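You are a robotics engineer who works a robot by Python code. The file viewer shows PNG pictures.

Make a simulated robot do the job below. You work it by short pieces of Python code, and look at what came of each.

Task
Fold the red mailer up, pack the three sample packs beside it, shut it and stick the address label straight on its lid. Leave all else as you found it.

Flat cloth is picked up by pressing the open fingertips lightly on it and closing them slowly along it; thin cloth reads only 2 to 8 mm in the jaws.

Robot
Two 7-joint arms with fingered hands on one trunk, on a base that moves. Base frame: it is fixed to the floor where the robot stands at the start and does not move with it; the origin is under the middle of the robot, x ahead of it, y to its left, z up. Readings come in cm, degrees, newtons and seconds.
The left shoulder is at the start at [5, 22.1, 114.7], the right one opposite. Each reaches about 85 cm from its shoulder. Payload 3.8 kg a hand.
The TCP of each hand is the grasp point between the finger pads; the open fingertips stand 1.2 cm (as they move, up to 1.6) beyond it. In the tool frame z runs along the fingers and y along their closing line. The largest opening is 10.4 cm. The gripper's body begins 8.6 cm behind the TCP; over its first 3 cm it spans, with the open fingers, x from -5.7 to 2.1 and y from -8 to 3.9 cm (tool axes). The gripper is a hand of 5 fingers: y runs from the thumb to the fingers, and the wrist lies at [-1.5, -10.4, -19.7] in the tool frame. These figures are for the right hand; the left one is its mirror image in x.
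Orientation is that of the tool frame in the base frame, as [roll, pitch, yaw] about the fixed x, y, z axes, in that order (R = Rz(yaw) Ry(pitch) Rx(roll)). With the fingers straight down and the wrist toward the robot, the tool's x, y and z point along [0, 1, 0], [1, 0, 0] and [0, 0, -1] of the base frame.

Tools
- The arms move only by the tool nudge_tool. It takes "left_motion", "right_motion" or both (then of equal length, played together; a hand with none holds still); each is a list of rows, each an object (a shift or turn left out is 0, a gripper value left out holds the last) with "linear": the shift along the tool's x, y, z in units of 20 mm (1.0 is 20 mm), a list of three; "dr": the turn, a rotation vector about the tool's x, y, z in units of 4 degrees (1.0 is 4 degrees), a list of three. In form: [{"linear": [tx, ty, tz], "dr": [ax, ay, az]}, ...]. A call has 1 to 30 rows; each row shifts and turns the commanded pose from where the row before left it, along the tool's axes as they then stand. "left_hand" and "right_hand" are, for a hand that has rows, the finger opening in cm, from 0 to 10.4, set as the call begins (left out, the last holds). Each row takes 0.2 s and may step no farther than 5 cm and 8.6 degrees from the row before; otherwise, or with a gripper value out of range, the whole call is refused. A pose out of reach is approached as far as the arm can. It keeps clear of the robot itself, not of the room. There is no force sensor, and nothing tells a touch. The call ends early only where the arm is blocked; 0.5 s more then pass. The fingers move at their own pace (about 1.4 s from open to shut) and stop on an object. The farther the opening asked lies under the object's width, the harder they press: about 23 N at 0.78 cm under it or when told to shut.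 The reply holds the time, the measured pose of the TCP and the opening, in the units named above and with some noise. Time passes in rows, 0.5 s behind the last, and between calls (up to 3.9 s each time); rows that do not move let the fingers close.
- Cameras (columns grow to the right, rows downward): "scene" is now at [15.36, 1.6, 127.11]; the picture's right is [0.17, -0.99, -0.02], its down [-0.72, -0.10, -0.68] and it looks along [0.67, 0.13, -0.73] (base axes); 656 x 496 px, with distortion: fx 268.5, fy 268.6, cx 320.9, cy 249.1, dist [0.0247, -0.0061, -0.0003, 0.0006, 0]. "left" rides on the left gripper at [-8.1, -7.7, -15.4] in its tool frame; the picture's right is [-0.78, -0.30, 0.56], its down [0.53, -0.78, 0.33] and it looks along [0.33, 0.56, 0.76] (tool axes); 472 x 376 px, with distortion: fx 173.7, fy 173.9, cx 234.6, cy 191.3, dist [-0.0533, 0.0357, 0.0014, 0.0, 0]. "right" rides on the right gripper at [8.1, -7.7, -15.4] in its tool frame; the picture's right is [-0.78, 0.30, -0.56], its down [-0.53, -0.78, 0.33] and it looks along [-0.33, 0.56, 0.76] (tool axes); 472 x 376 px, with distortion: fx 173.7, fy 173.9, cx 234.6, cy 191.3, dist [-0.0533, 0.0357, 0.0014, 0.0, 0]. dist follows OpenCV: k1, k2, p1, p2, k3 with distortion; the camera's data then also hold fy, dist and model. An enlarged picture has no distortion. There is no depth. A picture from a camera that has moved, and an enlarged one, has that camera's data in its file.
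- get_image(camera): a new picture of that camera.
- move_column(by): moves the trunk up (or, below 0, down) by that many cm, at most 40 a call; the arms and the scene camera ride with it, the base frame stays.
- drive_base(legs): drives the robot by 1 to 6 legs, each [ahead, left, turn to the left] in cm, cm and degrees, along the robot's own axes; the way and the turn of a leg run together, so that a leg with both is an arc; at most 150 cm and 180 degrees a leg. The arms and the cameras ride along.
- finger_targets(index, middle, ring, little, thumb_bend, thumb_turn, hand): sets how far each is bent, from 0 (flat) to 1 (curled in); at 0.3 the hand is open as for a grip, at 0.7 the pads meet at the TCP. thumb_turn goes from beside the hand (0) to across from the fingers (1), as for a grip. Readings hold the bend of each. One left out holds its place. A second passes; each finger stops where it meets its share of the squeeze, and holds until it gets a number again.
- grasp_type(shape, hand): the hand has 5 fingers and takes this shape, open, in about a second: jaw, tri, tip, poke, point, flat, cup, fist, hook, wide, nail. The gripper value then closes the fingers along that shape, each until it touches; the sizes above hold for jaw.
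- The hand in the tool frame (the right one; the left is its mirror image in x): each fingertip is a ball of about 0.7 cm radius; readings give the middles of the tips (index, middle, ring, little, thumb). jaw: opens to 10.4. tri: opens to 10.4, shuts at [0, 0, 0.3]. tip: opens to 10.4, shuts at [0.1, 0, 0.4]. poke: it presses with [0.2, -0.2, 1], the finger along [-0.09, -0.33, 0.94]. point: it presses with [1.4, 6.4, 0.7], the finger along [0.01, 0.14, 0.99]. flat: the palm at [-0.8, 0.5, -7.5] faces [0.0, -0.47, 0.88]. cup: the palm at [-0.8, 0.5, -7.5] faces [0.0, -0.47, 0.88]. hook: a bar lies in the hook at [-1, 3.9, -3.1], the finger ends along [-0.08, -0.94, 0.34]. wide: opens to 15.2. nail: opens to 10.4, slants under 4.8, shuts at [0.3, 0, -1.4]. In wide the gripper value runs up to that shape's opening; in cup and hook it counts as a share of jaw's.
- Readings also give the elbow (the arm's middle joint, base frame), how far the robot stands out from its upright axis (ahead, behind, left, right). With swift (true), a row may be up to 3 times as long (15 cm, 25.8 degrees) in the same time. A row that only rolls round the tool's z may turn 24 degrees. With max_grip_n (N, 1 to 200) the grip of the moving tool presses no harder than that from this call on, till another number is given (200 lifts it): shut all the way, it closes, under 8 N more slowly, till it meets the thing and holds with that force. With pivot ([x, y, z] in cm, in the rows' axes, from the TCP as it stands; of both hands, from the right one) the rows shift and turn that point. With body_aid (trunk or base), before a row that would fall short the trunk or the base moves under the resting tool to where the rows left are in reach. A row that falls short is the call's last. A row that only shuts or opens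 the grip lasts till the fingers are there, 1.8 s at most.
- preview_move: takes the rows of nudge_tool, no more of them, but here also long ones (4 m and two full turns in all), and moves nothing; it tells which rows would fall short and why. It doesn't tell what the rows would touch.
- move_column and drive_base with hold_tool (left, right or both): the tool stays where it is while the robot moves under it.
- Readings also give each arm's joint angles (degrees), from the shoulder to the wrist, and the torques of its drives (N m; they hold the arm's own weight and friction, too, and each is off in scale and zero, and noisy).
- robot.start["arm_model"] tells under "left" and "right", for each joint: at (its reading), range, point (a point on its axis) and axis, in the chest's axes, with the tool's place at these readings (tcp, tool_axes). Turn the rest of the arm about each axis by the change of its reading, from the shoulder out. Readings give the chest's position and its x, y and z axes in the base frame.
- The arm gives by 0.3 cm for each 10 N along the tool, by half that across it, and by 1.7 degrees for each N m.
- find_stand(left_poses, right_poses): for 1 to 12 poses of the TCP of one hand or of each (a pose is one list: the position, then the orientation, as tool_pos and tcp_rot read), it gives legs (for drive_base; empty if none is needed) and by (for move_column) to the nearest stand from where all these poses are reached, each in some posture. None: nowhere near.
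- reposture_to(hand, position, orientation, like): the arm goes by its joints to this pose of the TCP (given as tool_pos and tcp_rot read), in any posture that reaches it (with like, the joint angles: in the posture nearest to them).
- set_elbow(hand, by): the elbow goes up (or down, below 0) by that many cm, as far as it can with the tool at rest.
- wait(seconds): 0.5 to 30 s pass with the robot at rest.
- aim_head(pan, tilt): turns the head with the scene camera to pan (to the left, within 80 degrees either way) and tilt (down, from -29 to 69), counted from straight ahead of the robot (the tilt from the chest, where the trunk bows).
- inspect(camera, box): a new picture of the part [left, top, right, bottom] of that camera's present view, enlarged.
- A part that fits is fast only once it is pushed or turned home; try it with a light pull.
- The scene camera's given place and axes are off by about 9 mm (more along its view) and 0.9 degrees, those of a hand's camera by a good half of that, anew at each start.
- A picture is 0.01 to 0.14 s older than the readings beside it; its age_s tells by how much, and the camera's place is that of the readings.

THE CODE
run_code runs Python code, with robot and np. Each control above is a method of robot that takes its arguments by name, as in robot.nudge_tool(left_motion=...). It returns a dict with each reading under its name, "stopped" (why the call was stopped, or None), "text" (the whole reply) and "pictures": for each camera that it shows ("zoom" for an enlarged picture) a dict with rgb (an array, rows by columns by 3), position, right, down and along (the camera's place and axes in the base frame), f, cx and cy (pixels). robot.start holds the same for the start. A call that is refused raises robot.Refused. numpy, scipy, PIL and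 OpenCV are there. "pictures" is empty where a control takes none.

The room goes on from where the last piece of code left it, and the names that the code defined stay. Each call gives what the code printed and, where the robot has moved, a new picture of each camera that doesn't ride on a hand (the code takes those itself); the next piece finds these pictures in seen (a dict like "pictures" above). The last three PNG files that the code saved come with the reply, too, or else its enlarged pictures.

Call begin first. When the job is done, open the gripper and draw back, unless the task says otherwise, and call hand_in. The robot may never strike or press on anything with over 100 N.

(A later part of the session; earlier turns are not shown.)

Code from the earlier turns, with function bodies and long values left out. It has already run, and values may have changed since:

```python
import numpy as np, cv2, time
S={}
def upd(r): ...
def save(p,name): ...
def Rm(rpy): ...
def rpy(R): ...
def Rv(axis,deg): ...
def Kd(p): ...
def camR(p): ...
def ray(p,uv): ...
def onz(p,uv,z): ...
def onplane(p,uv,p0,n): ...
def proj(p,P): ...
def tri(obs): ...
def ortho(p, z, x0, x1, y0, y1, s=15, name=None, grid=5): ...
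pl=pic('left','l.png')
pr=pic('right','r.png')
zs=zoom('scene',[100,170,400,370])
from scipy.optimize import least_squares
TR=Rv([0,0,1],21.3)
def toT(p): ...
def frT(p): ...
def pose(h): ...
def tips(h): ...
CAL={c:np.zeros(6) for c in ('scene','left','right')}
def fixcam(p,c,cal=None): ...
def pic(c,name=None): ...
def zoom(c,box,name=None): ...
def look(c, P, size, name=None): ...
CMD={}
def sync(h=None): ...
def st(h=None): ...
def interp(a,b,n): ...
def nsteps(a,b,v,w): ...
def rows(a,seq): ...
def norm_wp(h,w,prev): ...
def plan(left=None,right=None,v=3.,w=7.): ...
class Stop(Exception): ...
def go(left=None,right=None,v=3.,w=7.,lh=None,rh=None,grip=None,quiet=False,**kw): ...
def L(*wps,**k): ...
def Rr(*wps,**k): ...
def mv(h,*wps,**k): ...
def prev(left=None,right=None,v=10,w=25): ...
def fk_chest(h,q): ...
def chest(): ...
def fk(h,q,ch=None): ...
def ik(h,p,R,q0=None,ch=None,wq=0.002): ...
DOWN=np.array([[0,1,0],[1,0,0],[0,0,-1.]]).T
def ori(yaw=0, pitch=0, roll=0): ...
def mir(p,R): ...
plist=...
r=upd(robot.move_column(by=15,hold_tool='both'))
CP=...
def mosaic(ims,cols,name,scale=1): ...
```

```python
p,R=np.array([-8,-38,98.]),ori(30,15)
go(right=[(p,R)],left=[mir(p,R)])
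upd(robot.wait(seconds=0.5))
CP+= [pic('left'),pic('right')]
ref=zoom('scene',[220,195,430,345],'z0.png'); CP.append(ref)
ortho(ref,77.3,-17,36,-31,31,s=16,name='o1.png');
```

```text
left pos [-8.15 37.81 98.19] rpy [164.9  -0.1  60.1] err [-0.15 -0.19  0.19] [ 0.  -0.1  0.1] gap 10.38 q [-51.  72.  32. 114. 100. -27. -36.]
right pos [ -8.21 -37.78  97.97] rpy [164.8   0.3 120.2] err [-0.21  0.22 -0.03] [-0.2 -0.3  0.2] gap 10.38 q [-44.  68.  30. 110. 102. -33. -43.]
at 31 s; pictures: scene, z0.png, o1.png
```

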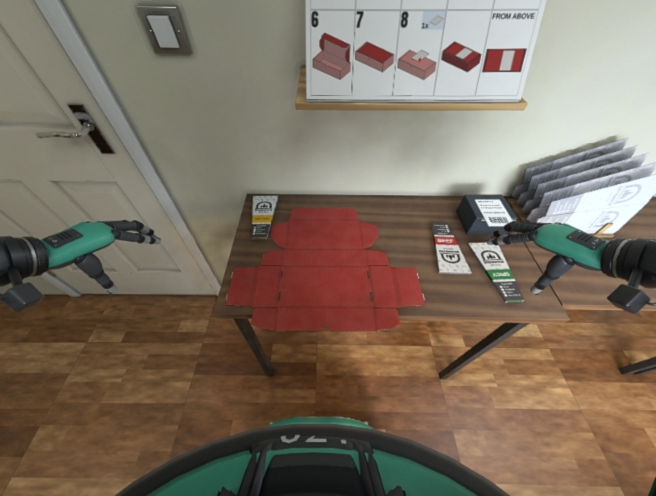

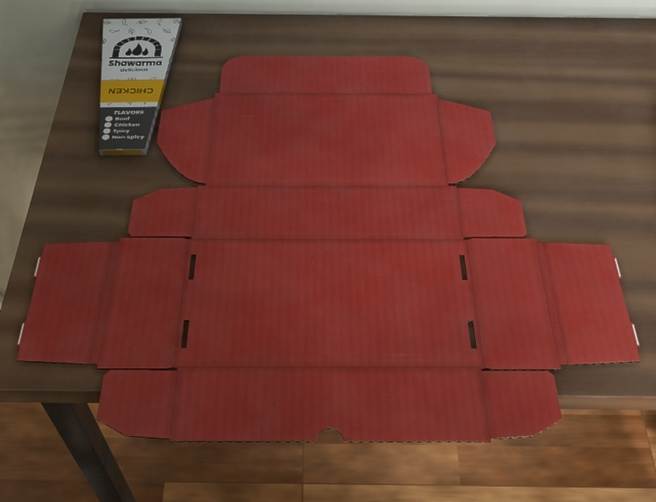

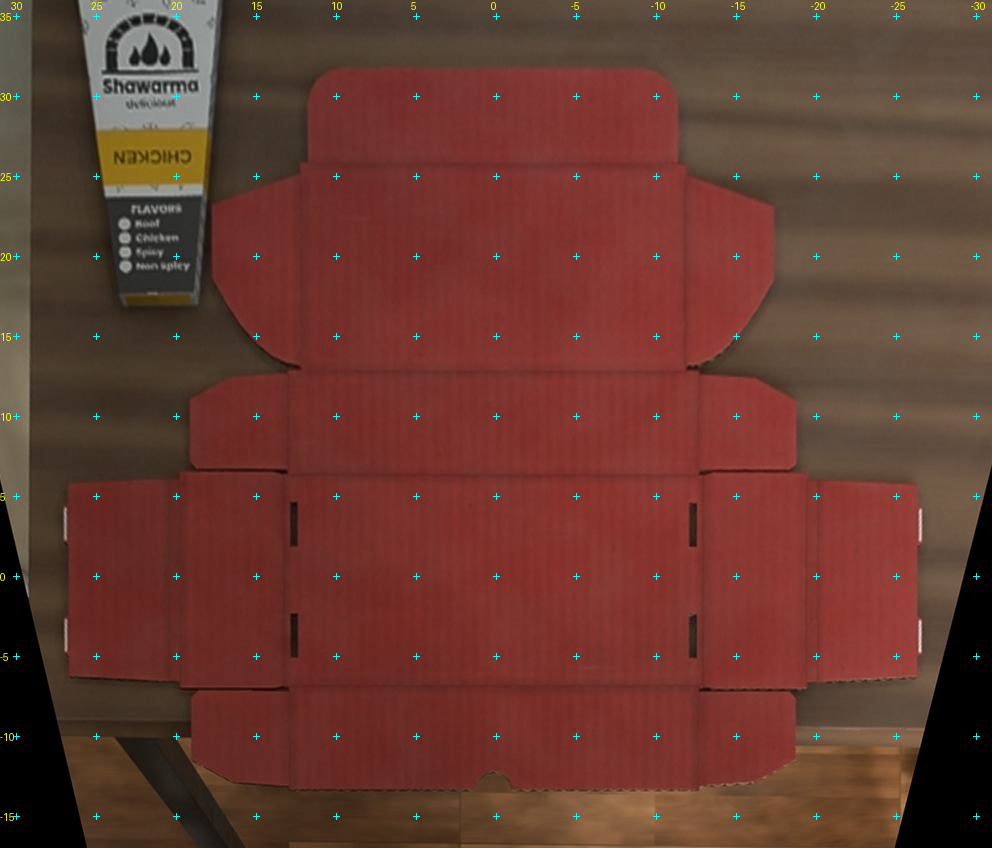

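```python
LM=np.array([[3.3,12.7],[-3.7,12.7],[3.3,-12.3],[-3.7,-12.3],[5.2,26.6],[-5.6,26.6],[5.2,-26.2],[-5.6,-26.2],[-12.8,0],[31,11],[31,-10.6],[13,12.8],[13,-12.4],[6.7,19.3],[6.7,-19],[-7,19.3],[-7,-19],[25.3,12.2],[25.3,-11.8],[22.5,-17],[-12,17.8],[-12,-17.5],[11.8,18],[11.8,-17.8]])
def feat(im):
    f=im.astype(np.float32)+3
    a=(f[...,0]-f[...,1])/(f[...,0]+f[...,1]); 
    return cv2.GaussianBlur(a,(0,0),1.5)
def match(pics,ref,LM,Z,hw=2.0,sr=1.8,thr=0.8):
    obs=[]; s=12
    for j,(x,y) in enumerate(LM):
        T=feat(ortho(ref,Z[j],x-hw,x+hw,y-hw,y+hw,s=s,grid=0))
        for i,p in enumerate(pics):
            H,W=p['rgb'].shape[:2]
            if (np.array([x,y,Z[j]])-p['position'])@p['along']<5: continue
            uv=proj(p,[x,y,Z[j]])[0]
            if not(12<uv[0]<W-12 and 12<uv[1]<H-12): continue
            I=feat(ortho(p,Z[j],x-hw-sr,x+hw+sr,y-hw-sr,y+hw+sr,s=s,grid=0))
            m=cv2.matchTemplate(I,T,cv2.TM_CCOEFF_NORMED); a,b=np.unravel_index(m.argmax(),m.shape)
            if m[a,b]<thr or a in(0,m.shape[0]-1) or b in(0,m.shape[1]-1): continue
            da=0.5*(m[a-1,b]-m[a+1,b])/(m[a-1,b]-2*m[a,b]+m[a+1,b]); db=0.5*(m[a,b-1]-m[a,b+1])/(m[a,b-1]-2*m[a,b]+m[a,b+1])
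            P=[x+sr-(a+da)/s,y+sr-(b+db)/s,Z[j]]
            obs.append((i,j,proj(p,P)[0],m[a,b]))
    return obs
cams=['scene','left','right']
def bundle(pics,obs,LM,Z,flat=0.15):
    n=len(LM); m=len(pics)
    def unpack(x): return {c:x[6*k:6*k+6] for k,c in enumerate(cams)}, x[18:18+3*n].reshape(n,3), x[18+3*n:18+3*n+6*m].reshape(m,6)
    by={i:[o for o in obs if o[0]==i] for i in range(m)}
    def f(x):
        C,P,E=unpack(x); res=[]
        for i,p in enumerate(pics):
            if not by[i]: continue
            q=fixcam(p,p['cam'],C[p['cam']]+E[i]); uv=proj(q,P[[o[1] for o in by[i]]])
            res.append(((uv-np.array([o[2] for o in by[i]]))/p['f']/0.003).ravel())
        for c in cams:
            k=1 if c=='scene' else 0.6
            res.append(C[c]/(np.array([.6,.6,.9,.6,.6,.6])*k))
        res.append((E/np.array([.08,.08,.08,.12,.12,.12])).ravel())
        res.append((P[:,2]-P[:,2].mean())/flat)
        return np.concatenate(res)
    x0=np.r_[np.concatenate([CAL[c] for c in cams]),np.c_[LM,Z].ravel(),np.zeros(6*m)]
    s=least_squares(f,x0,loss='soft_l1',f_scale=1.5,max_nfev=30)
    print('rms',np.sqrt(np.mean(s.fun[:2*len(obs)]**2)),'med',np.median(abs(s.fun[:2*len(obs)])))
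    return unpack(s.x)
zs=fixcam(zs,'scene'); pl=fixcam(pl,'left'); pr=fixcam(pr,'right')
pics=CP+[zs,pl,pr]
Z=np.full(len(LM),77.3)
obs=match(pics,ref,LM,Z); print(len(obs),[sum(o[0]==i for o in obs) for i in range(len(pics))])
C,P,E=bundle(pics,obs,LM,Z); print(C); print(P)
```

```text
393 [16, 17, 24, 20, 20, 24, 7, 16, 22, 11, 20, 24, 19, 20, 21, 14, 18, 24, 24, 21, 11]
rms 1.501076573552747 med 0.17703203269322818
{'scene': array([ 0.47, -0.22,  0.14,  0.61, -0.24,  0.06]), 'left': array([-0.12, -0.03, -0.36,  0.17,  0.03,  0.09]), 'right': array([-0.5 ,  0.09, -0.89,  0.45, -0.32, -0.01])}
[[  1.88  11.64  78.18]
 [ -4.77  11.68  78.25]
 [  2.01 -12.79  78.24]
 [ -4.89 -12.81  78.21]
 [  3.89  25.26  78.21]
 [ -6.65  25.19  78.26]
 [  3.81 -26.38  78.33]
 [ -6.69 -26.4   78.25]
 [-13.74  -0.7   78.31]
 [ 28.62   9.93  78.36]
 [ 28.77 -11.11  78.29]
 [ 11.46  11.8   78.17]
 [ 11.45 -12.98  78.24]
 [  5.27  18.1   78.28]
 [  5.24 -19.37  78.27]
 [ -8.04  18.17  78.26]
 [ -8.09 -19.4   78.27]
 [ 23.23  11.2   78.29]
 [ 23.29 -12.33  78.26]
 [ 20.61 -17.41  78.28]
 [-12.87  16.65  78.25]
 [-12.93 -17.89  78.25]
 [ 10.12  16.81  78.35]
 [ 10.24 -18.16  78.33]]
at 31 s; pictures: none, as the robot has not moved
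```

```python
for c in cams: CAL[c]=C[c].copy()
pics=[fixcam(p,p['cam']) for p in pics]; ref=fixcam(ref,'scene')
LM2=P[:,:2].copy(); Z=np.full(len(LM),78.26)
obs=match(pics,ref,LM2,Z,sr=0.8,thr=0.88); print(len(obs))
C,P,E=bundle(pics,obs,LM2,Z); print(C); print(P[:,2].mean(),P[:,2].std()); print(np.abs(E).max(0))
for c in cams: CAL[c]=C[c].copy()
ref=fixcam(ref,'scene'); ZB=P[:,2].mean()
ortho(ref,ZB,-17,33,-30,30,s=20,name='o1.png',grid=2);
```

```text
395
rms 0.4223890189713889 med 0.14371466828865864
{'scene': array([ 0.5 , -0.11,  0.17,  0.52, -0.22,  0.05]), 'left': array([-0.12, -0.06, -0.39,  0.19,  0.06,  0.1 ]), 'right': array([-0.5 ,  0.09, -0.94,  0.41, -0.36,  0.01])}
78.32824868346366 0.05050553127834457
[0.03 0.04 0.1  0.1  0.1  0.08]
at 31 s; pictures: o1.png
```

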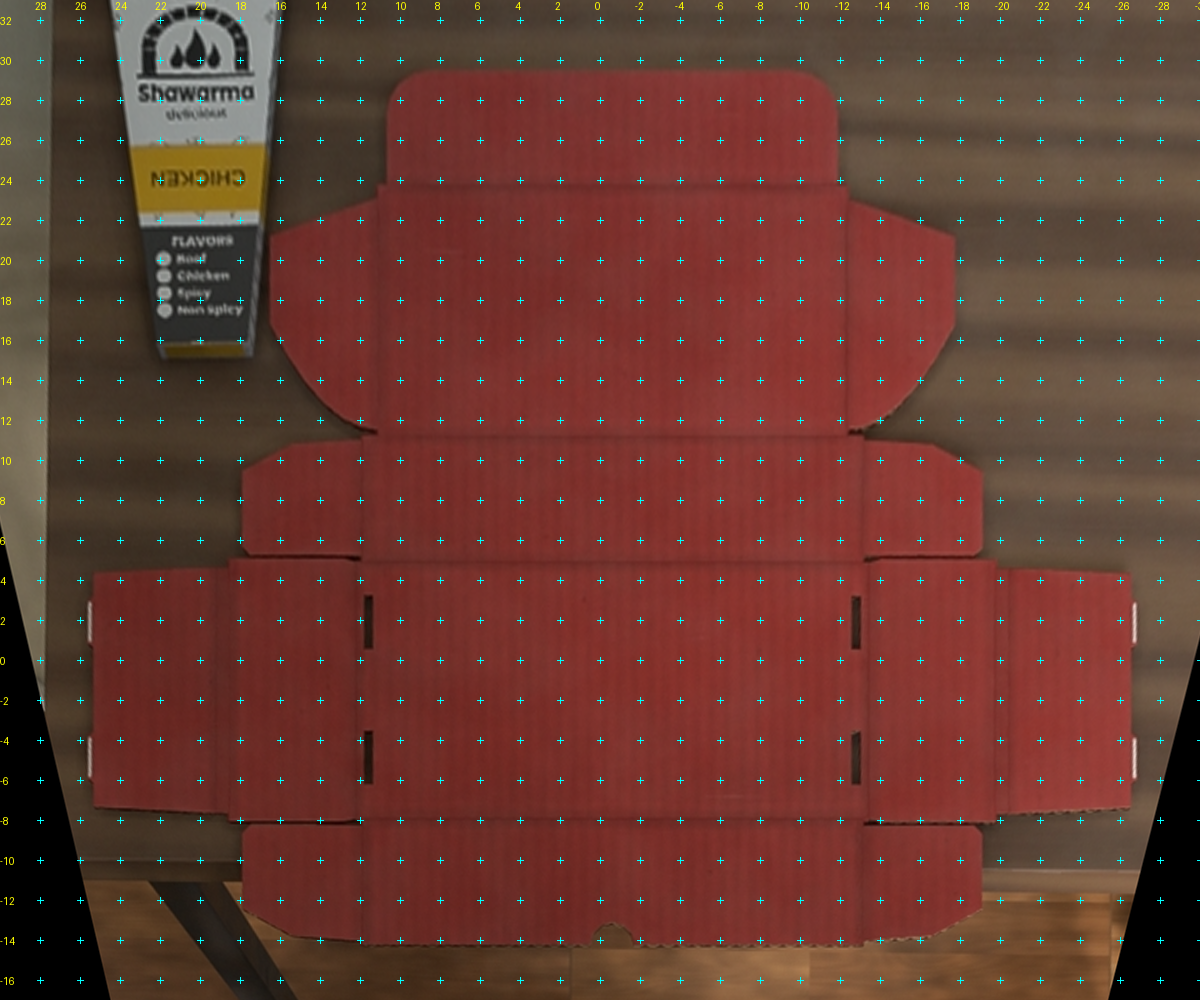

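```python
Rside=Rv([0,0,1],90)@Rv([0,1,0],-45)@DOWN
Rside=Rv([0,1,0],-45)@Rv([0,0,1],90)@Rv([0,1,0],-20)@DOWN
prev(right=[([-8,0,104],Rside)])
print(ik('right',np.array([-8,0,104.]),Rside))
```

```text
every row is in reach
right fingertips at the last pose, as now bent (base frame): [[37.9, 25.3, 104.8], [39.0, 25.9, 106.0], [39.9, 26.1, 107.5], [40.1, 25.2, 109.7], [44.9, 16.2, 102.5]]
(array([  8.15,  35.15, -26.75, 125.63,  65.45, -48.62, -78.7 ]), np.float64(0.0011115273870652917))
at 31 s; pictures: scene
```

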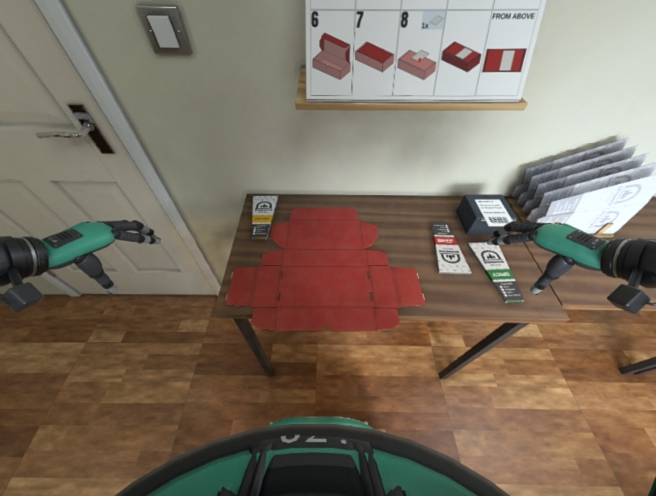

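```python
def Rxz(x,z):
    z=np.array(z,float); z/=np.linalg.norm(z); x=np.array(x,float); x-=z*(x@z); x/=np.linalg.norm(x); return np.array([x,np.cross(z,x),z]).T
def Ryz(y,z):
    z=np.array(z,float); z/=np.linalg.norm(z); y=np.array(y,float); y-=z*(y@z); y/=np.linalg.norm(y); return np.array([np.cross(y,z),y,z]).T
Rside=Rxz([-0.6,0,0.8],[0.24,0.95,0.18])
print(ik('right',np.array([-8,4,104.]),Rside))
Rr(([-8,4,104],Rside))
def handview(h,c='scene',s=16):
    p,R=pose(h); z=look(c,p+R@np.array([0,-2,-9.]),34)
    q=dict(z); 
    # re-express camera in a frame where 'x'=-tool z, 'y'=tool y, 'z'=tool x
    sg=1 if h=='right' else -1
    A=np.array([-R[:,2],R[:,1]*sg,R[:,0]*sg])
    q['position']=A@(z['position']-p); q['right']=A@z['right']; q['down']=A@z['down']; q['along']=A@z['along']
    return ortho(q,0.3,-3,21,-14,13,s=s,grid=2)
ims=[handview('right')]
Rr(None,rh=0); upd(robot.wait(seconds=1)); ims.append(handview('right')); print(S['right_bend'],S['right_fingertips'])
for sh in ['nail','point','poke','flat']:
    upd(robot.grasp_type(shape=sh,hand='right'))
    if sh=='nail': Rr(None,rh=2); upd(robot.wait(seconds=1))
    upd(robot.wait(seconds=0.5))
    print(sh,S['right_bend'],S['right_fingertips'],S['right_finger_gap']); ims.append(handview('right'))
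mosaic(ims,3,'m.png')
```

```text
(array([-12.38,  -9.68,  -6.61,  92.41, 128.91, -52.01, -66.97]), np.float64(0.0012713891856742001))
right pos [ -8.28   3.94 103.99] rpy [ 72.6 -52.9 179.7] err [-0.28 -0.06 -0.01] [-0.1 -0.2 -0.2] gap 10.38 q [-12.  -2. -13.  93. 141. -48. -74.]
right pos [ -8.38   4.01 103.95] rpy [ 72.8 -52.9 179.7] err [-0.38  0.01 -0.05] [-0.2 -0.2 -0. ] gap 0.02 q [-12.  -2. -13.  93. 141. -47. -74.]
[0.7, 0.72, 0.71, 0.71, 0.74, 1.0] [[0.69, 0.54, 0.42], [-1.14, 0.2, 0.36], [-2.66, 0.35, 0.02], [-4.23, 0.6, -1.21], [-0.11, 0.09, 0.0]]
right pos [ -8.38   4.01 103.95] rpy [ 72.8 -52.9 179.7] err [-0.38  0.01 -0.05] [-0.2 -0.2 -0. ] gap 2.09 q [-12.  -2. -13.  93. 141. -47. -74.]
nail [0.72, 0.93, 0.95, 0.96, 0.5, 1.0] [[0.31, 1.63, -1.44], [-0.86, -0.41, -4.7], [-2.49, -0.72, -5.51], [-3.53, -0.82, -6.2], [0.19, -1.81, -1.5]] 2.06
point [0.29, 1.0, 1.0, 1.0, 1.0, 0.86] [[1.42, 6.12, -0.03], [-0.94, -0.68, -5.84], [-2.48, -1.02, -6.34], [-3.75, -1.01, -6.68], [1.74, 3.06, -2.69]] 9.61
poke [0.71, 0.93, 0.95, 0.96, 1.0, 1.0] [[0.19, 0.03, 0.33], [-0.95, -0.33, -4.76], [-2.56, -0.69, -5.49], [-3.7, -0.99, -6.15], [0.61, -0.26, -4.1]] 0.0
flat [0.01, 0.0, 0.0, 0.01, 0.32, 0.0] [[1.12, 9.38, -2.13], [-0.99, 10.64, -1.95], [-3.2, 9.76, -2.42], [-5.6, 7.48, -3.63], [4.01, 5.73, -4.62]] 0.0
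at 50 s; pictures: scene, m.png
```

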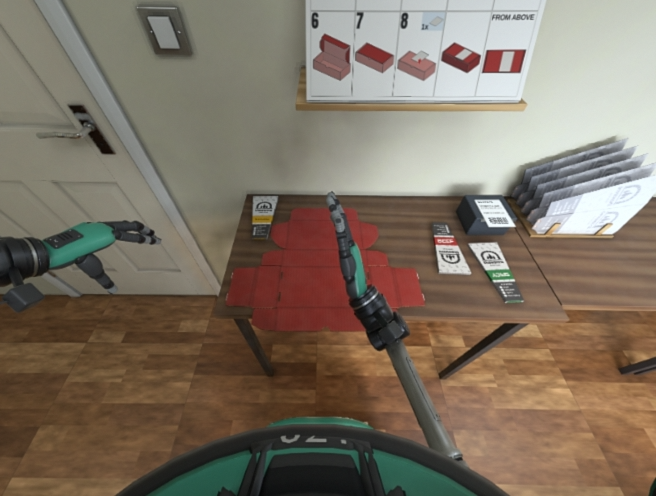

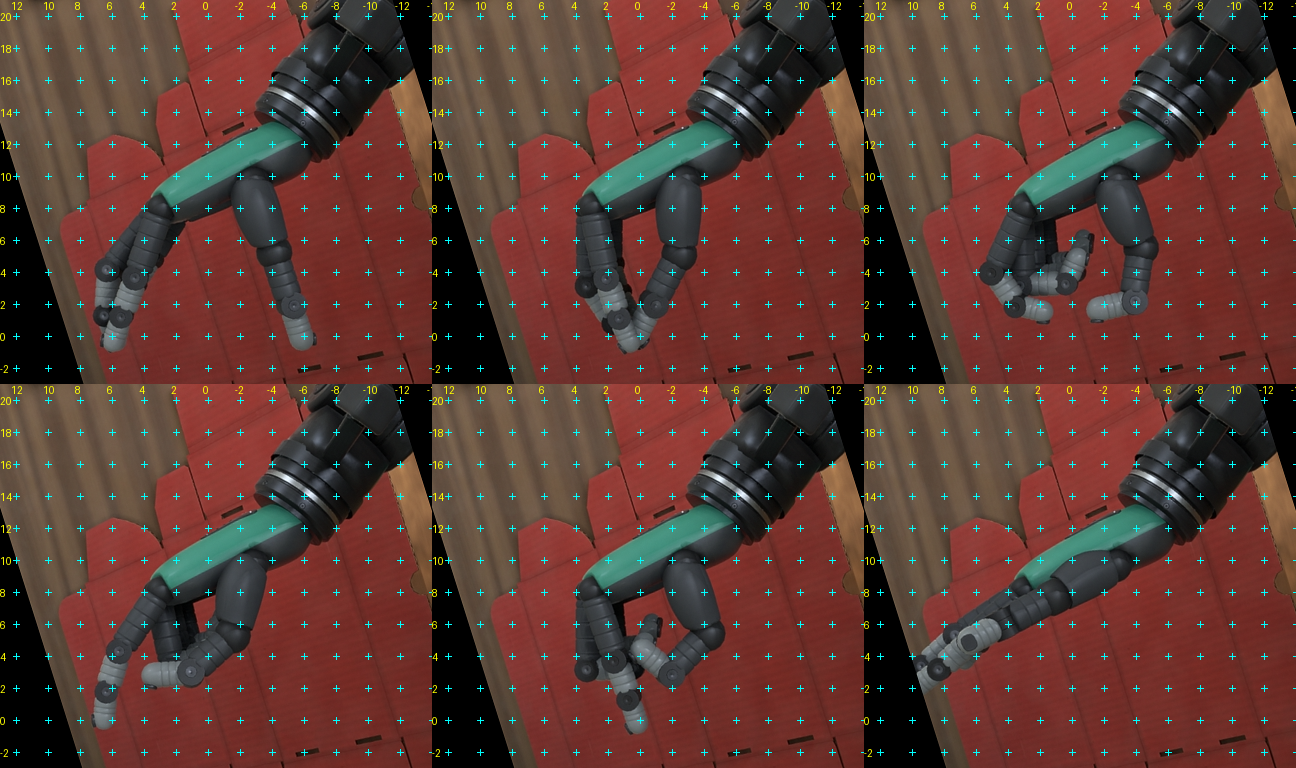

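```python
upd(robot.grasp_type(shape='nail',hand='right'))
ims=[]
for g in [10.4,7,4.8,3,1,0]:
    Rr(None,rh=g,quiet=True); upd(robot.wait(seconds=1))
    print(g,S['right_bend'],S['right_fingertips'][0],S['right_fingertips'][4],S['right_finger_gap'])
    p,R=pose('right'); z=look('scene',p+R@np.array([0,0,-2.]),16)
    q=dict(z); A=np.array([-R[:,2],R[:,1],R[:,0]])
    q['position']=A@(z['position']-p); q['right']=A@z['right']; q['down']=A@z['down']; q['along']=A@z['along']
    ims.append(ortho(q,0.3,-2,7,-7.5,7.5,s=36,grid=1))
mosaic(ims,2,'m.png')
```

```text
10.4 [0.31, 0.93, 0.95, 0.96, 0.3, 0.97] [0.05, 5.85, 0.3] [0.2, -6.02, 0.15] 9.82
7 [0.44, 0.93, 0.95, 0.96, 0.44, 1.0] [-0.02, 4.23, 0.31] [0.02, -4.25, 0.18] 7.07
4.8 [0.6, 0.93, 0.95, 0.96, 0.38, 1.0] [0.06, 3.09, -1.4] [0.11, -3.27, -1.42] 4.81
3 [0.7, 0.93, 0.95, 0.96, 0.5, 1.0] [0.19, 2.26, -1.42] [0.22, -2.25, -1.51] 2.99
1 [0.74, 0.93, 0.95, 0.96, 0.5, 1.0] [0.43, 1.13, -1.29] [0.23, -1.32, -1.49] 1.02
0 [0.77, 1.0, 1.0, 1.0, 0.51, 1.0] [0.44, 0.35, -1.45] [0.31, -0.67, -1.56] 0.0
at 64 s; pictures: scene, m.png
```

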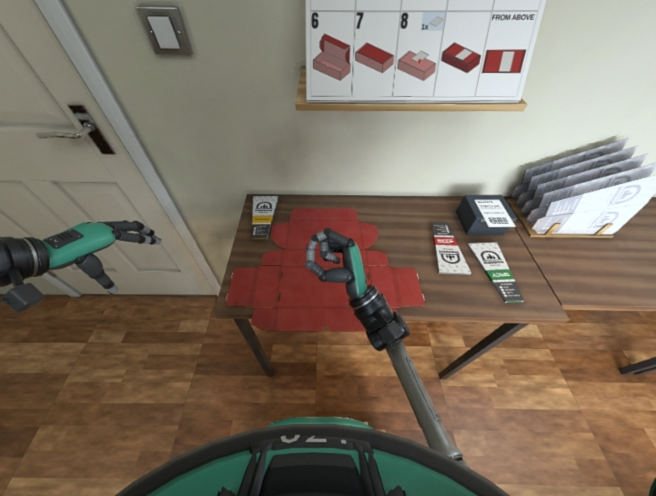

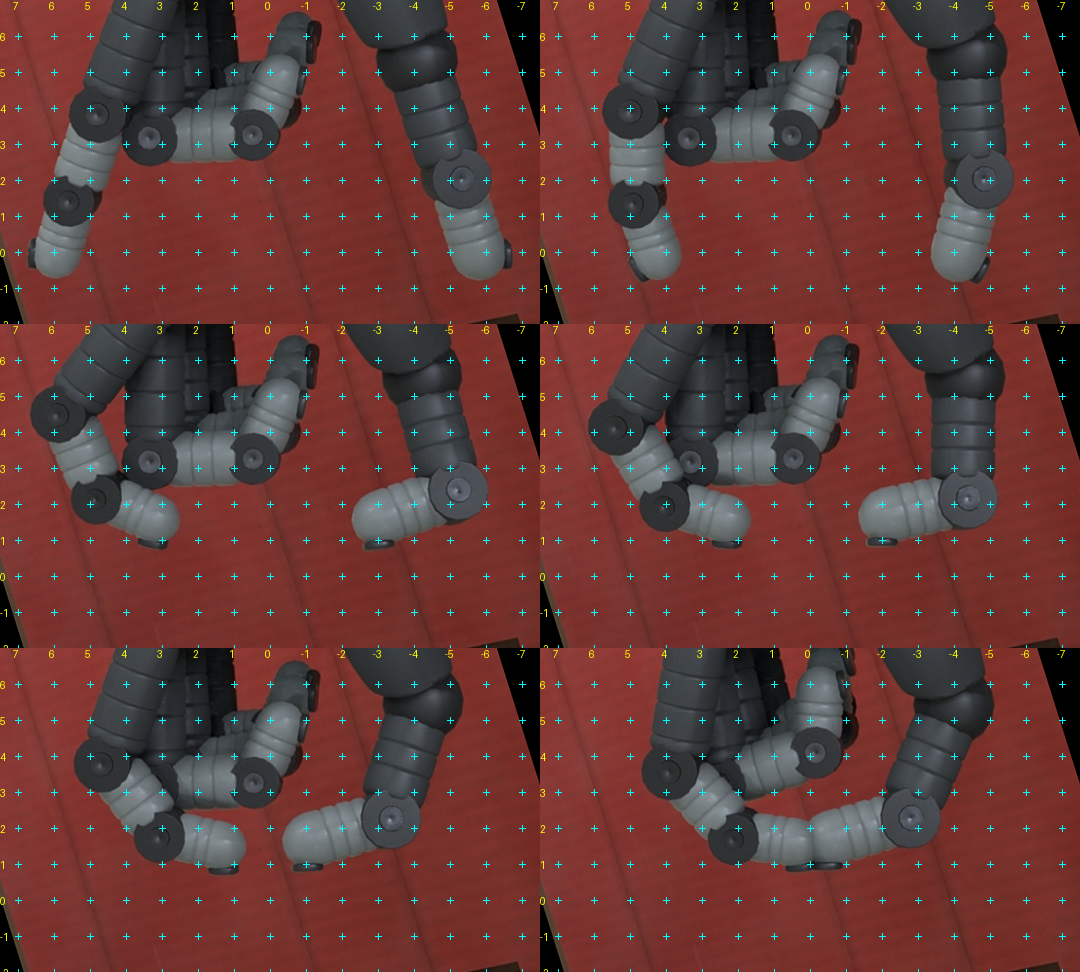

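```python
helper3=r'''
def tl(h,i=0): return np.array(S[h+'_fingertips'][i],float)
TL={}
def at(h,P,R,loc=None):
    loc=TL[h] if loc is None else np.array(loc,float)
    return (np.array(P,float)-R@loc,R)
def shape(h,s,gap=None):
    upd(robot.grasp_type(shape=s,hand=h))
    if gap is not None:
        go(**{h:[None],h[0]+'h':gap},quiet=True)
    upd(robot.wait(seconds=0.7)); TL[h]=tl(h); print(h,s,S[h+'_fingertips'],S[h+'_finger_gap'])
def jac(h,P=None):
    q=np.array(S[h+'_joint angles'],float); p0,R0,_=fk(h,q); P=p0 if P is None else P; loc=R0.T@(P-p0); J=[]
    for i in range(7):
        d=q.copy(); d[i]+=0.1; p,R,_=fk(h,d); J.append((p+R@loc-P)/100/np.radians(0.1))
    return np.array(J)
def tau(h): return np.array(S[h+'_joint torques'],float)
def force(h,t0,P=None):
    J=jac(h,P); w=np.array([1,1,1,1.3,2,2,2.])
    return np.linalg.lstsq(J*w[:,None],(tau(h)-t0)*w,rcond=None)[0]
def W(s=0.5): return upd(robot.wait(seconds=s))
def probe(h,d,n,i=0,fmax=6):
    t0=None
    for k in range(n):
        go(**{h:[CMD[h][0]+np.array(d,float)]},quiet=True)
        if t0 is None: t0=tau(h)
        F=force(h,t0); p,R=pose(h)
        print('cmd',CMD[h][0],'err',p-CMD[h][0],'tip',tips(h)[i],'loc',tl(h,i),'F',F.round(1))
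        if F@np.array(d)/np.linalg.norm(d)>fmax: break
'''
open('h3.py','w').write(helper3); exec(helper3)
shape('right','point'); shape('left','poke')
RL=ori(-55,19)
Rr(([-15,-18,100],ori(20,50)))
L(at('left',[-1,3,90],RL)); L(at('left',[-1,3,80.2],RL))
probe('left',[0,0,-0.15],12)
```

```text
right point [[1.42, 6.29, -0.03], [-1.06, -0.7, -5.65], [-2.43, -1.01, -6.27], [-3.75, -1.11, -6.66], [1.84, 3.1, -2.72]] 9.61
left poke [[-0.2, 0.16, 0.22], [0.91, -0.43, -4.69], [2.48, -0.65, -5.52], [3.72, -0.95, -6.22], [-0.64, -0.33, -4.12]] 0.01
right pos [-15.11 -17.86  99.96] rpy [129.8   0.2 110.2] err [-0.11  0.14 -0.04] [-0.1 -0.3  0.2] gap 9.61 q [-49.  13.   9. 135. 110. -18. -97.]
left pos [-1.11  3.14 90.28] rpy [160.9   0.2  34.7] err [-0.14 -0.16  0.12] [-0.2  0.1 -0.3] gap 0.01 q [ 20.  28. -39.  96.  58. -41. -29.]
left pos [-0.97  3.12 80.51] rpy [160.7  -0.2  34.8] err [-0.01 -0.18  0.15] [-0.1 -0.3 -0.2] gap 0.01 q [ 20.  23. -42.  78.  70. -30. -49.]
cmd [-0.96  3.3  80.21] err [-0.12 -0.1   0.19] tip [-1.12  2.9  80.24] loc [-0.2   0.16  0.22] F [0. 0. 0.]
cmd [-0.96  3.3  80.06] err [-0.03 -0.21  0.15] tip [-1.03  2.79 80.05] loc [-0.2   0.16  0.22] F [ 0.  -0.2 -0.4]
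cmd [-0.96  3.3  79.91] err [-0.03 -0.21  0.19] tip [-1.03  2.79 79.94] loc [-0.2   0.16  0.22] F [-0.5 -0.1 -0. ]
cmd [-0.96  3.3  79.76] err [ 0.   -0.14  0.14] tip [-1.    2.86 79.74] loc [-0.2   0.16  0.22] F [-0.1 -0.1 -0.2]
cmd [-0.96  3.3  79.61] err [ 0.   -0.    0.21] tip [-1.    3.   79.66] loc [-0.2   0.16  0.22] F [-0.6  0.1  0.3]
cmd [-0.96  3.3  79.46] err [-0.09 -0.1   0.18] tip [-1.09  2.9  79.48] loc [-0.2   0.16  0.22] F [-0.4 -0.1 -0.6]
cmd [-0.96  3.3  79.31] err [-0.08 -0.2   0.21] tip [-1.08  2.8  79.36] loc [-0.2   0.16  0.22] F [-0.2 -0.3 -0.5]
cmd [-0.96  3.3  79.16] err [-0.1  -0.04  0.19] tip [-1.1   2.96 79.19] loc [-0.2   0.16  0.22] F [-0.5  0.2 -0.5]
cmd [-0.96  3.3  79.01] err [-0.1  -0.04  0.29] tip [-1.1   2.96 79.14] loc [-0.2   0.16  0.22] F [-0.5 -0.2 -0.2]
cmd [-0.96  3.3  78.86] err [-0.18 -0.12  0.33] tip [-1.18  2.88 79.03] loc [-0.2   0.16  0.22] F [ 0.1 -0.4 -3.1]
cmd [-0.96  3.3  78.71] err [-0.19 -0.14  0.47] tip [-1.28  2.92 78.93] loc [-0.24  0.03  0.27] F [ 0.1  0.5 -4.1]
cmd [-0.96  3.3  78.56] err [-0.19 -0.14  0.61] tip [-1.28  2.92 78.92] loc [-0.24  0.03  0.27] F [ 1.3  0.4 -8.1]
at 83 s; pictures: scene
```

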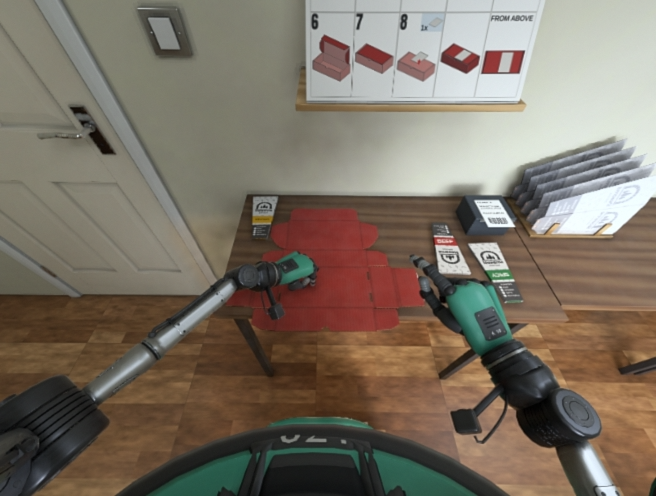

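```python
def fw(th,r=5.0,y=-6,off=0.85,xc=-7.95,zc=78.25):
    t=np.radians(th); return np.array([xc-r*np.cos(t)-off*np.sin(t),y,zc+r*np.sin(t)-off*np.cos(t)])
def fwR(th): return ori(25,np.interp(th,[0,30,90,130],[72,65,35,20]))
wps=[at('right',[-19,-9,90],fwR(40)),at('right',[-17,-7.5,76.6],fwR(0)),at('right',[-12.9,-6,76.6],fwR(0))]
prev(right=wps+[at('right',fw(t),fwR(t)) for t in range(0,131,15)])
for w in wps+[at('right',fw(t),fwR(t)) for t in range(0,131,45)]: print(ik('right',*w))
```

```text
right hand would fall short: row 3, 4, 5, 6, 7, 8, 9, 10 (row 3: the arm would meet the robot's body; short by 2.9 cm and 2.0 degrees; another posture of the arm reaches the last pose; with body_aid the robot looks for a place from which the rows are in reach)
right fingertips at the last pose, as now bent (base frame): [[45.4, 15.8, 83.1], [41.1, 7.9, 85.4], [41.8, 6.5, 85.9], [42.6, 5.5, 86.2], [42.3, 13.2, 84.2]]
(array([ -40.88,  -10.73,   11.14,   96.65,  130.06,  -57.35, -141.92]), np.float64(0.0015209785938273895))
(array([   6.48,   -5.89,   56.48,   12.17,   99.96,  -97.36, -171.  ]), np.float64(1.822717691356107))
(array([  10.15,   -7.07,   56.04,   11.86,   99.97,  -92.74, -171.  ]), np.float64(2.4544455453256058))
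(array([   9.99,   -6.9 ,   53.17,   11.84,  102.89,  -93.14, -171.  ]), np.float64(1.8300770390818042))
(array([ -19.95,  -11.38,   13.26,   68.51,  128.72,  -58.52, -150.4 ]), np.float64(0.0026380129471812756))
(array([ -28.92,    7.88,   -8.51,  100.36,   99.86,  -14.01, -102.01]), np.float64(0.0005238040132276879))
at 83 s; pictures: scene
```

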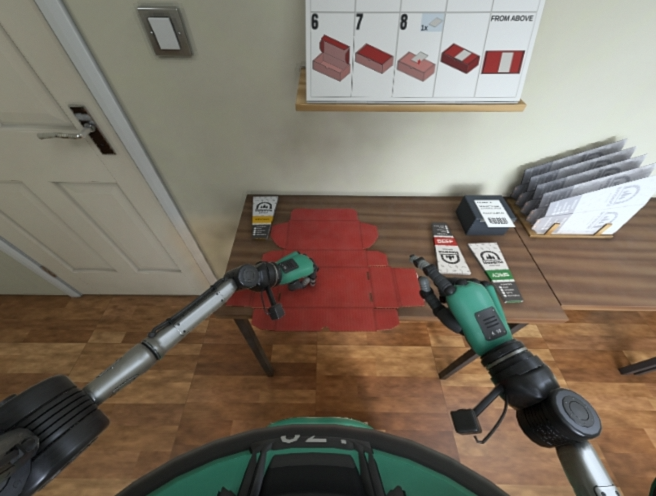

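```python
def repo(h,p,R,like=None):
    a=dict(hand=h,position=[float(x) for x in frT(p)],orientation=[float(x) for x in rpy(TR@R)])
    if like is not None: a['like']=[float(x) for x in like]
    r=upd(robot.reposture_to(**a)); 
    if r['stopped']: print('STOPPED',r['stopped']); sync(h)
    else: CMD[h]=(np.array(p,float),R)
    st(h)
shape('right','nail',4.7); TL['right']=tl('right',4)
repo('right',[-12,-18,95],ori(10,15),like=[-10,25,0,120,20,-50,5])
def fwR(th): return ori(10,np.interp(th,[0,30,90,130],[24,22,5,0]))
wps=[at('right',[-16.5,-7.5,85],fwR(0)),at('right',[-16.5,-7.5,76.9],fwR(0)),at('right',fw(0,5.5,-7.5,1.3),fwR(0))]
prev(right=wps+[at('right',fw(t,5.5,-7.5),fwR(t)) for t in range(0,131,15)])
for w in wps+[at('right',fw(t,5.5,-7.5),fwR(t)) for t in range(0,131,45)]: print(ik('right',*w))
```

```text
right nail [[0.09, 3.01, -1.42], [-0.9, -0.41, -4.59], [-2.48, -0.81, -5.4], [-3.61, -0.84, -6.14], [0.15, -3.16, -1.53]] 4.69
right pos [-12.05 -17.98  95.02] rpy [164.7  -0.1  99.9] err [-0.05  0.02  0.02] [ 0.2 -0.3 -0.1] gap 4.69 q [-27.  24.  -4. 137.  10. -54.  14.]
every row is in reach
right fingertips at the last pose, as now bent (base frame): [[51.6, 17.8, 83.4], [49.0, 15.1, 86.7], [49.6, 13.5, 87.5], [50.1, 12.5, 88.2], [46.3, 14.6, 83.4]]
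(array([-32.5 ,  -0.1 , -15.9 , 117.18, -17.68, -24.09,  10.11]), np.float64(0.0011595303852716709))
(array([-28.92,  -5.25, -10.96,  99.74, -12.55, -10.23,   2.22]), np.float64(0.0013933870050999505))
(array([-23.35,  -4.71, -11.08,  96.41, -12.84, -12.37,   4.03]), np.float64(0.001389064748632366))
(array([-23.62,  -4.46, -11.35,  97.47, -13.14, -13.15,   4.5 ]), np.float64(0.0013688716482143618))
(array([-19.97,   2.13, -17.03, 106.14, -15.15, -31.38,  13.51]), np.float64(0.000978787801454133))
(array([ -5.05,   5.5 , -20.64, 102.89,  -6.39, -54.19,  14.06]), np.float64(0.0006934674360815709))
at 90 s; pictures: scene
```

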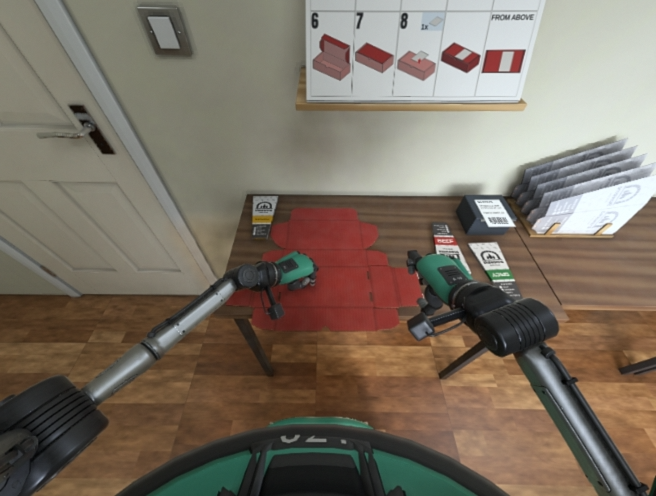

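```python
def fwR(th): return ori(10,np.interp(th,[0,30,90,130],[27,24,5,0]))
Rr(at('right',[-16.3,-7.5,85],fwR(0)),at('right',[-16.3,-7.5,77.0],fwR(0)),v=2)
Rr(at('right',[-13.3,-7.5,77.0],fwR(0)),v=1); t0=tau('right')
a=pic('right')
Rr(*[at('right',fw(t,5.3,-7.5),fwR(t)) for t in range(0,46,9)],v=1); print(force('right',t0),tips('right'))
b=pic('right'); c=pic('left'); mosaic([a,b,c],3,'m.png')
look('scene',[-3,0,80],60,'z.png');
```

```text
right pos [-12.85  -7.    76.97] rpy [153.    0.1  99.8] err [-0.03  0.04 -0.1 ] [-0.1 -0.  -0.2] gap 4.69 q [-28.  -1. -14.  99. -44.  -8.  38.]
right pos [-9.94 -7.14 76.98] rpy [153.1   0.1  99.8] err [-0.12 -0.1  -0.09] [-0.1  0.1 -0.2] gap 4.69 q [-23.   1. -16.  96. -41. -11.  38.]
right pos [-9.03 -6.97 80.63] rpy [160.6   0.  100. ] err [-0.19  0.08 -0.36] [ 0.  -0.1  0. ] gap 4.71 q [-16.  14. -26. 105. -24. -32.  35.]
[4.94 0.26 4.95] [[ -6.71  -6.47  82.97]
 [-10.75  -8.18  84.82]
 [-11.12  -9.85  85.45]
 [-11.19 -11.01  86.14]
 [-12.44  -7.46  80.88]]
at 96 s; pictures: scene, m.png, z.png
```

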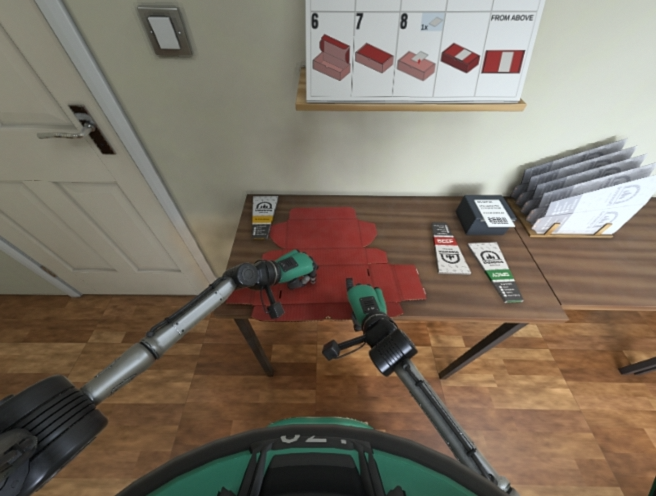

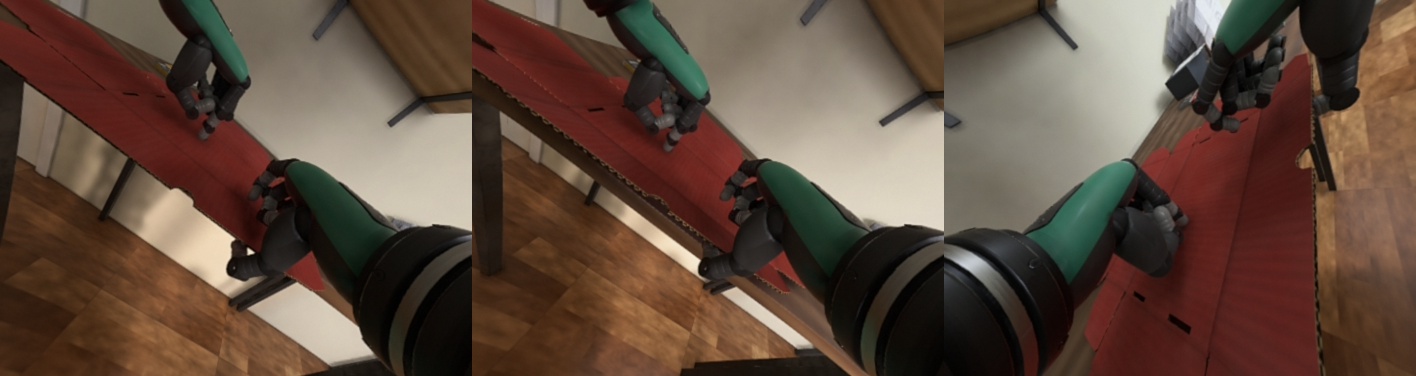

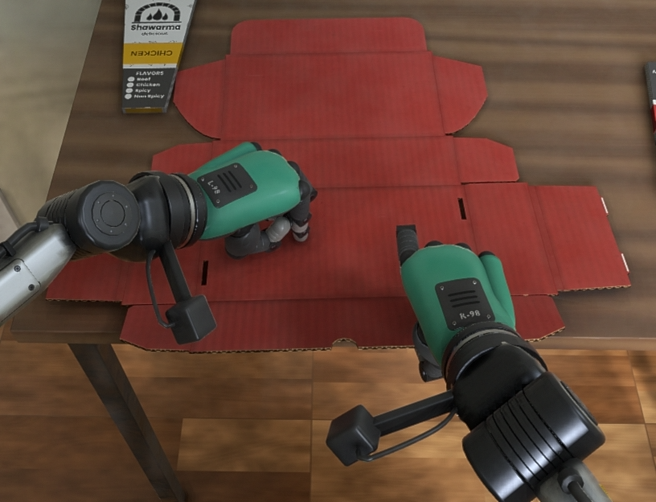

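```python
def top(name='o1.png',z=None,box=(-17,33,-30,30),s=16,grid=2):
    c=[(box[0]+box[1])/2,(box[2]+box[3])/2,ZB]
    p=look('scene',[c[0]-4,c[1],ZB],max(box[3]-box[2],box[1]-box[0])*1.15)
    ortho(p,ZB if z is None else z,*box,s=s,name=name,grid=grid); return p
p=top(); st(); print(tips('left')[0])
look('left',[-8,-8,80],25,'z.png');
```

```text
left pos [-0.86  3.24 79.68] rpy [159.9  -0.3  35. ] err [ 0.1  -0.05  1.12] [-0.7 -0.9 -0. ] gap 0.01 q [ 20.  22. -42.  75.  74. -29. -54.]
right pos [-9.03 -6.97 80.63] rpy [160.6   0.  100. ] err [-0.19  0.08 -0.36] [ 0.  -0.1  0. ] gap 4.71 q [-16.  14. -26. 105. -24. -32.  35.]
[-0.76  2.73 79.39]
at 96 s; pictures: o1.png, z.png
```

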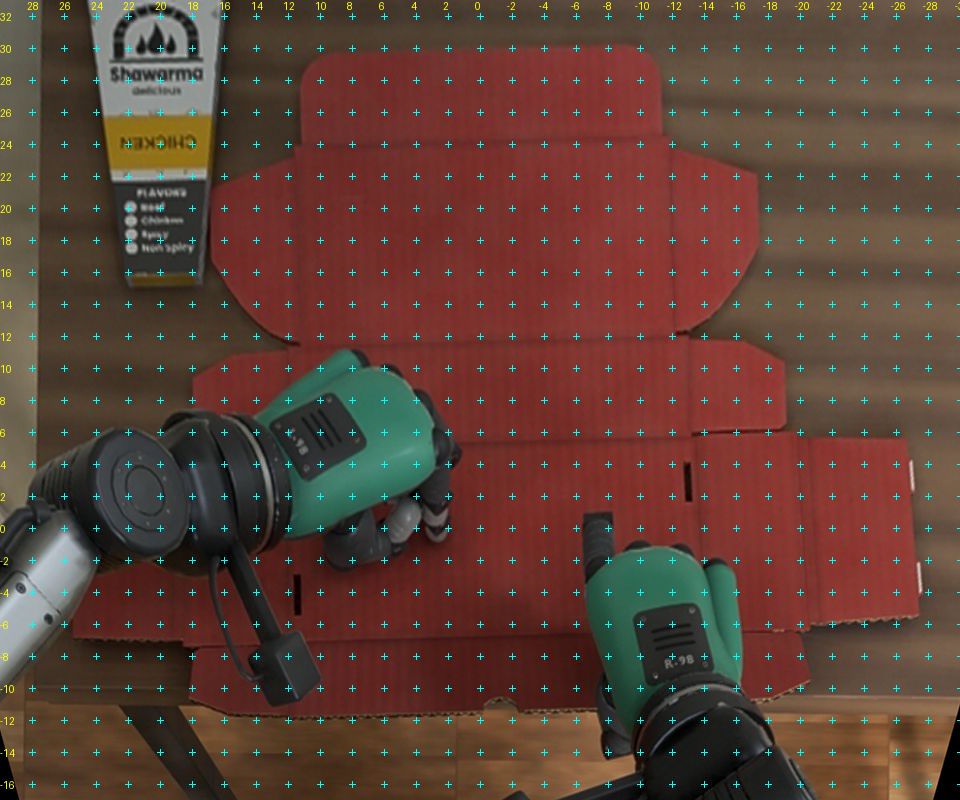

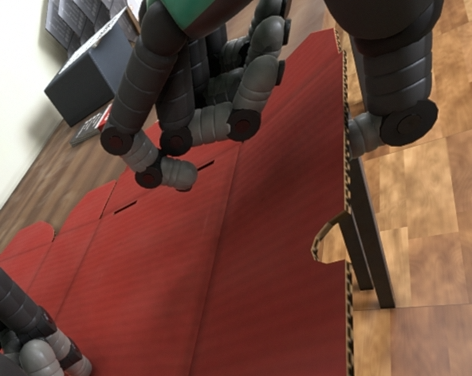

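```python
for t in [36,27,18,9,0]:
    Rr(at('right',fw(t,5.3,-7.5),fwR(t)),v=1,quiet=True); print(t,force('right',t0),tips('right')[4],tips('left')[0])
Rr(at('right',[-16.5,-7.5,77.0],fwR(0)),at('right',[-19,-12,86],fwR(0)),v=2)
p=top()
look('left',[-8,-8,80],25,'z.png');
```

```text
36 [ 0.21 -1.16  5.76] [-12.5   -7.39  80.37] [-0.8   2.66 79.18]
27 [ 0.24 -2.09  3.47] [-12.96  -7.55  79.56] [-0.78  2.7  79.05]
18 [-0.49 -1.94  2.48] [-13.3   -7.44  78.92] [-0.91  2.7  78.81]
9 [ 0.24 -0.89  0.63] [-13.49  -7.63  77.94] [-0.81  2.68 78.74]
0 [ 0.08 -0.66 -0.52] [-13.03  -7.57  77.32] [-0.81  2.68 78.74]
right pos [-15.62 -11.54  86.12] rpy [153.2  -0.2  99.9] err [-0.1  -0.01  0.05] [ 0.2  0.2 -0.1] gap 4.75 q [-36.  21. -19. 123. -36. -24.  46.]
at 102 s; pictures: scene, o1.png, z.png
```

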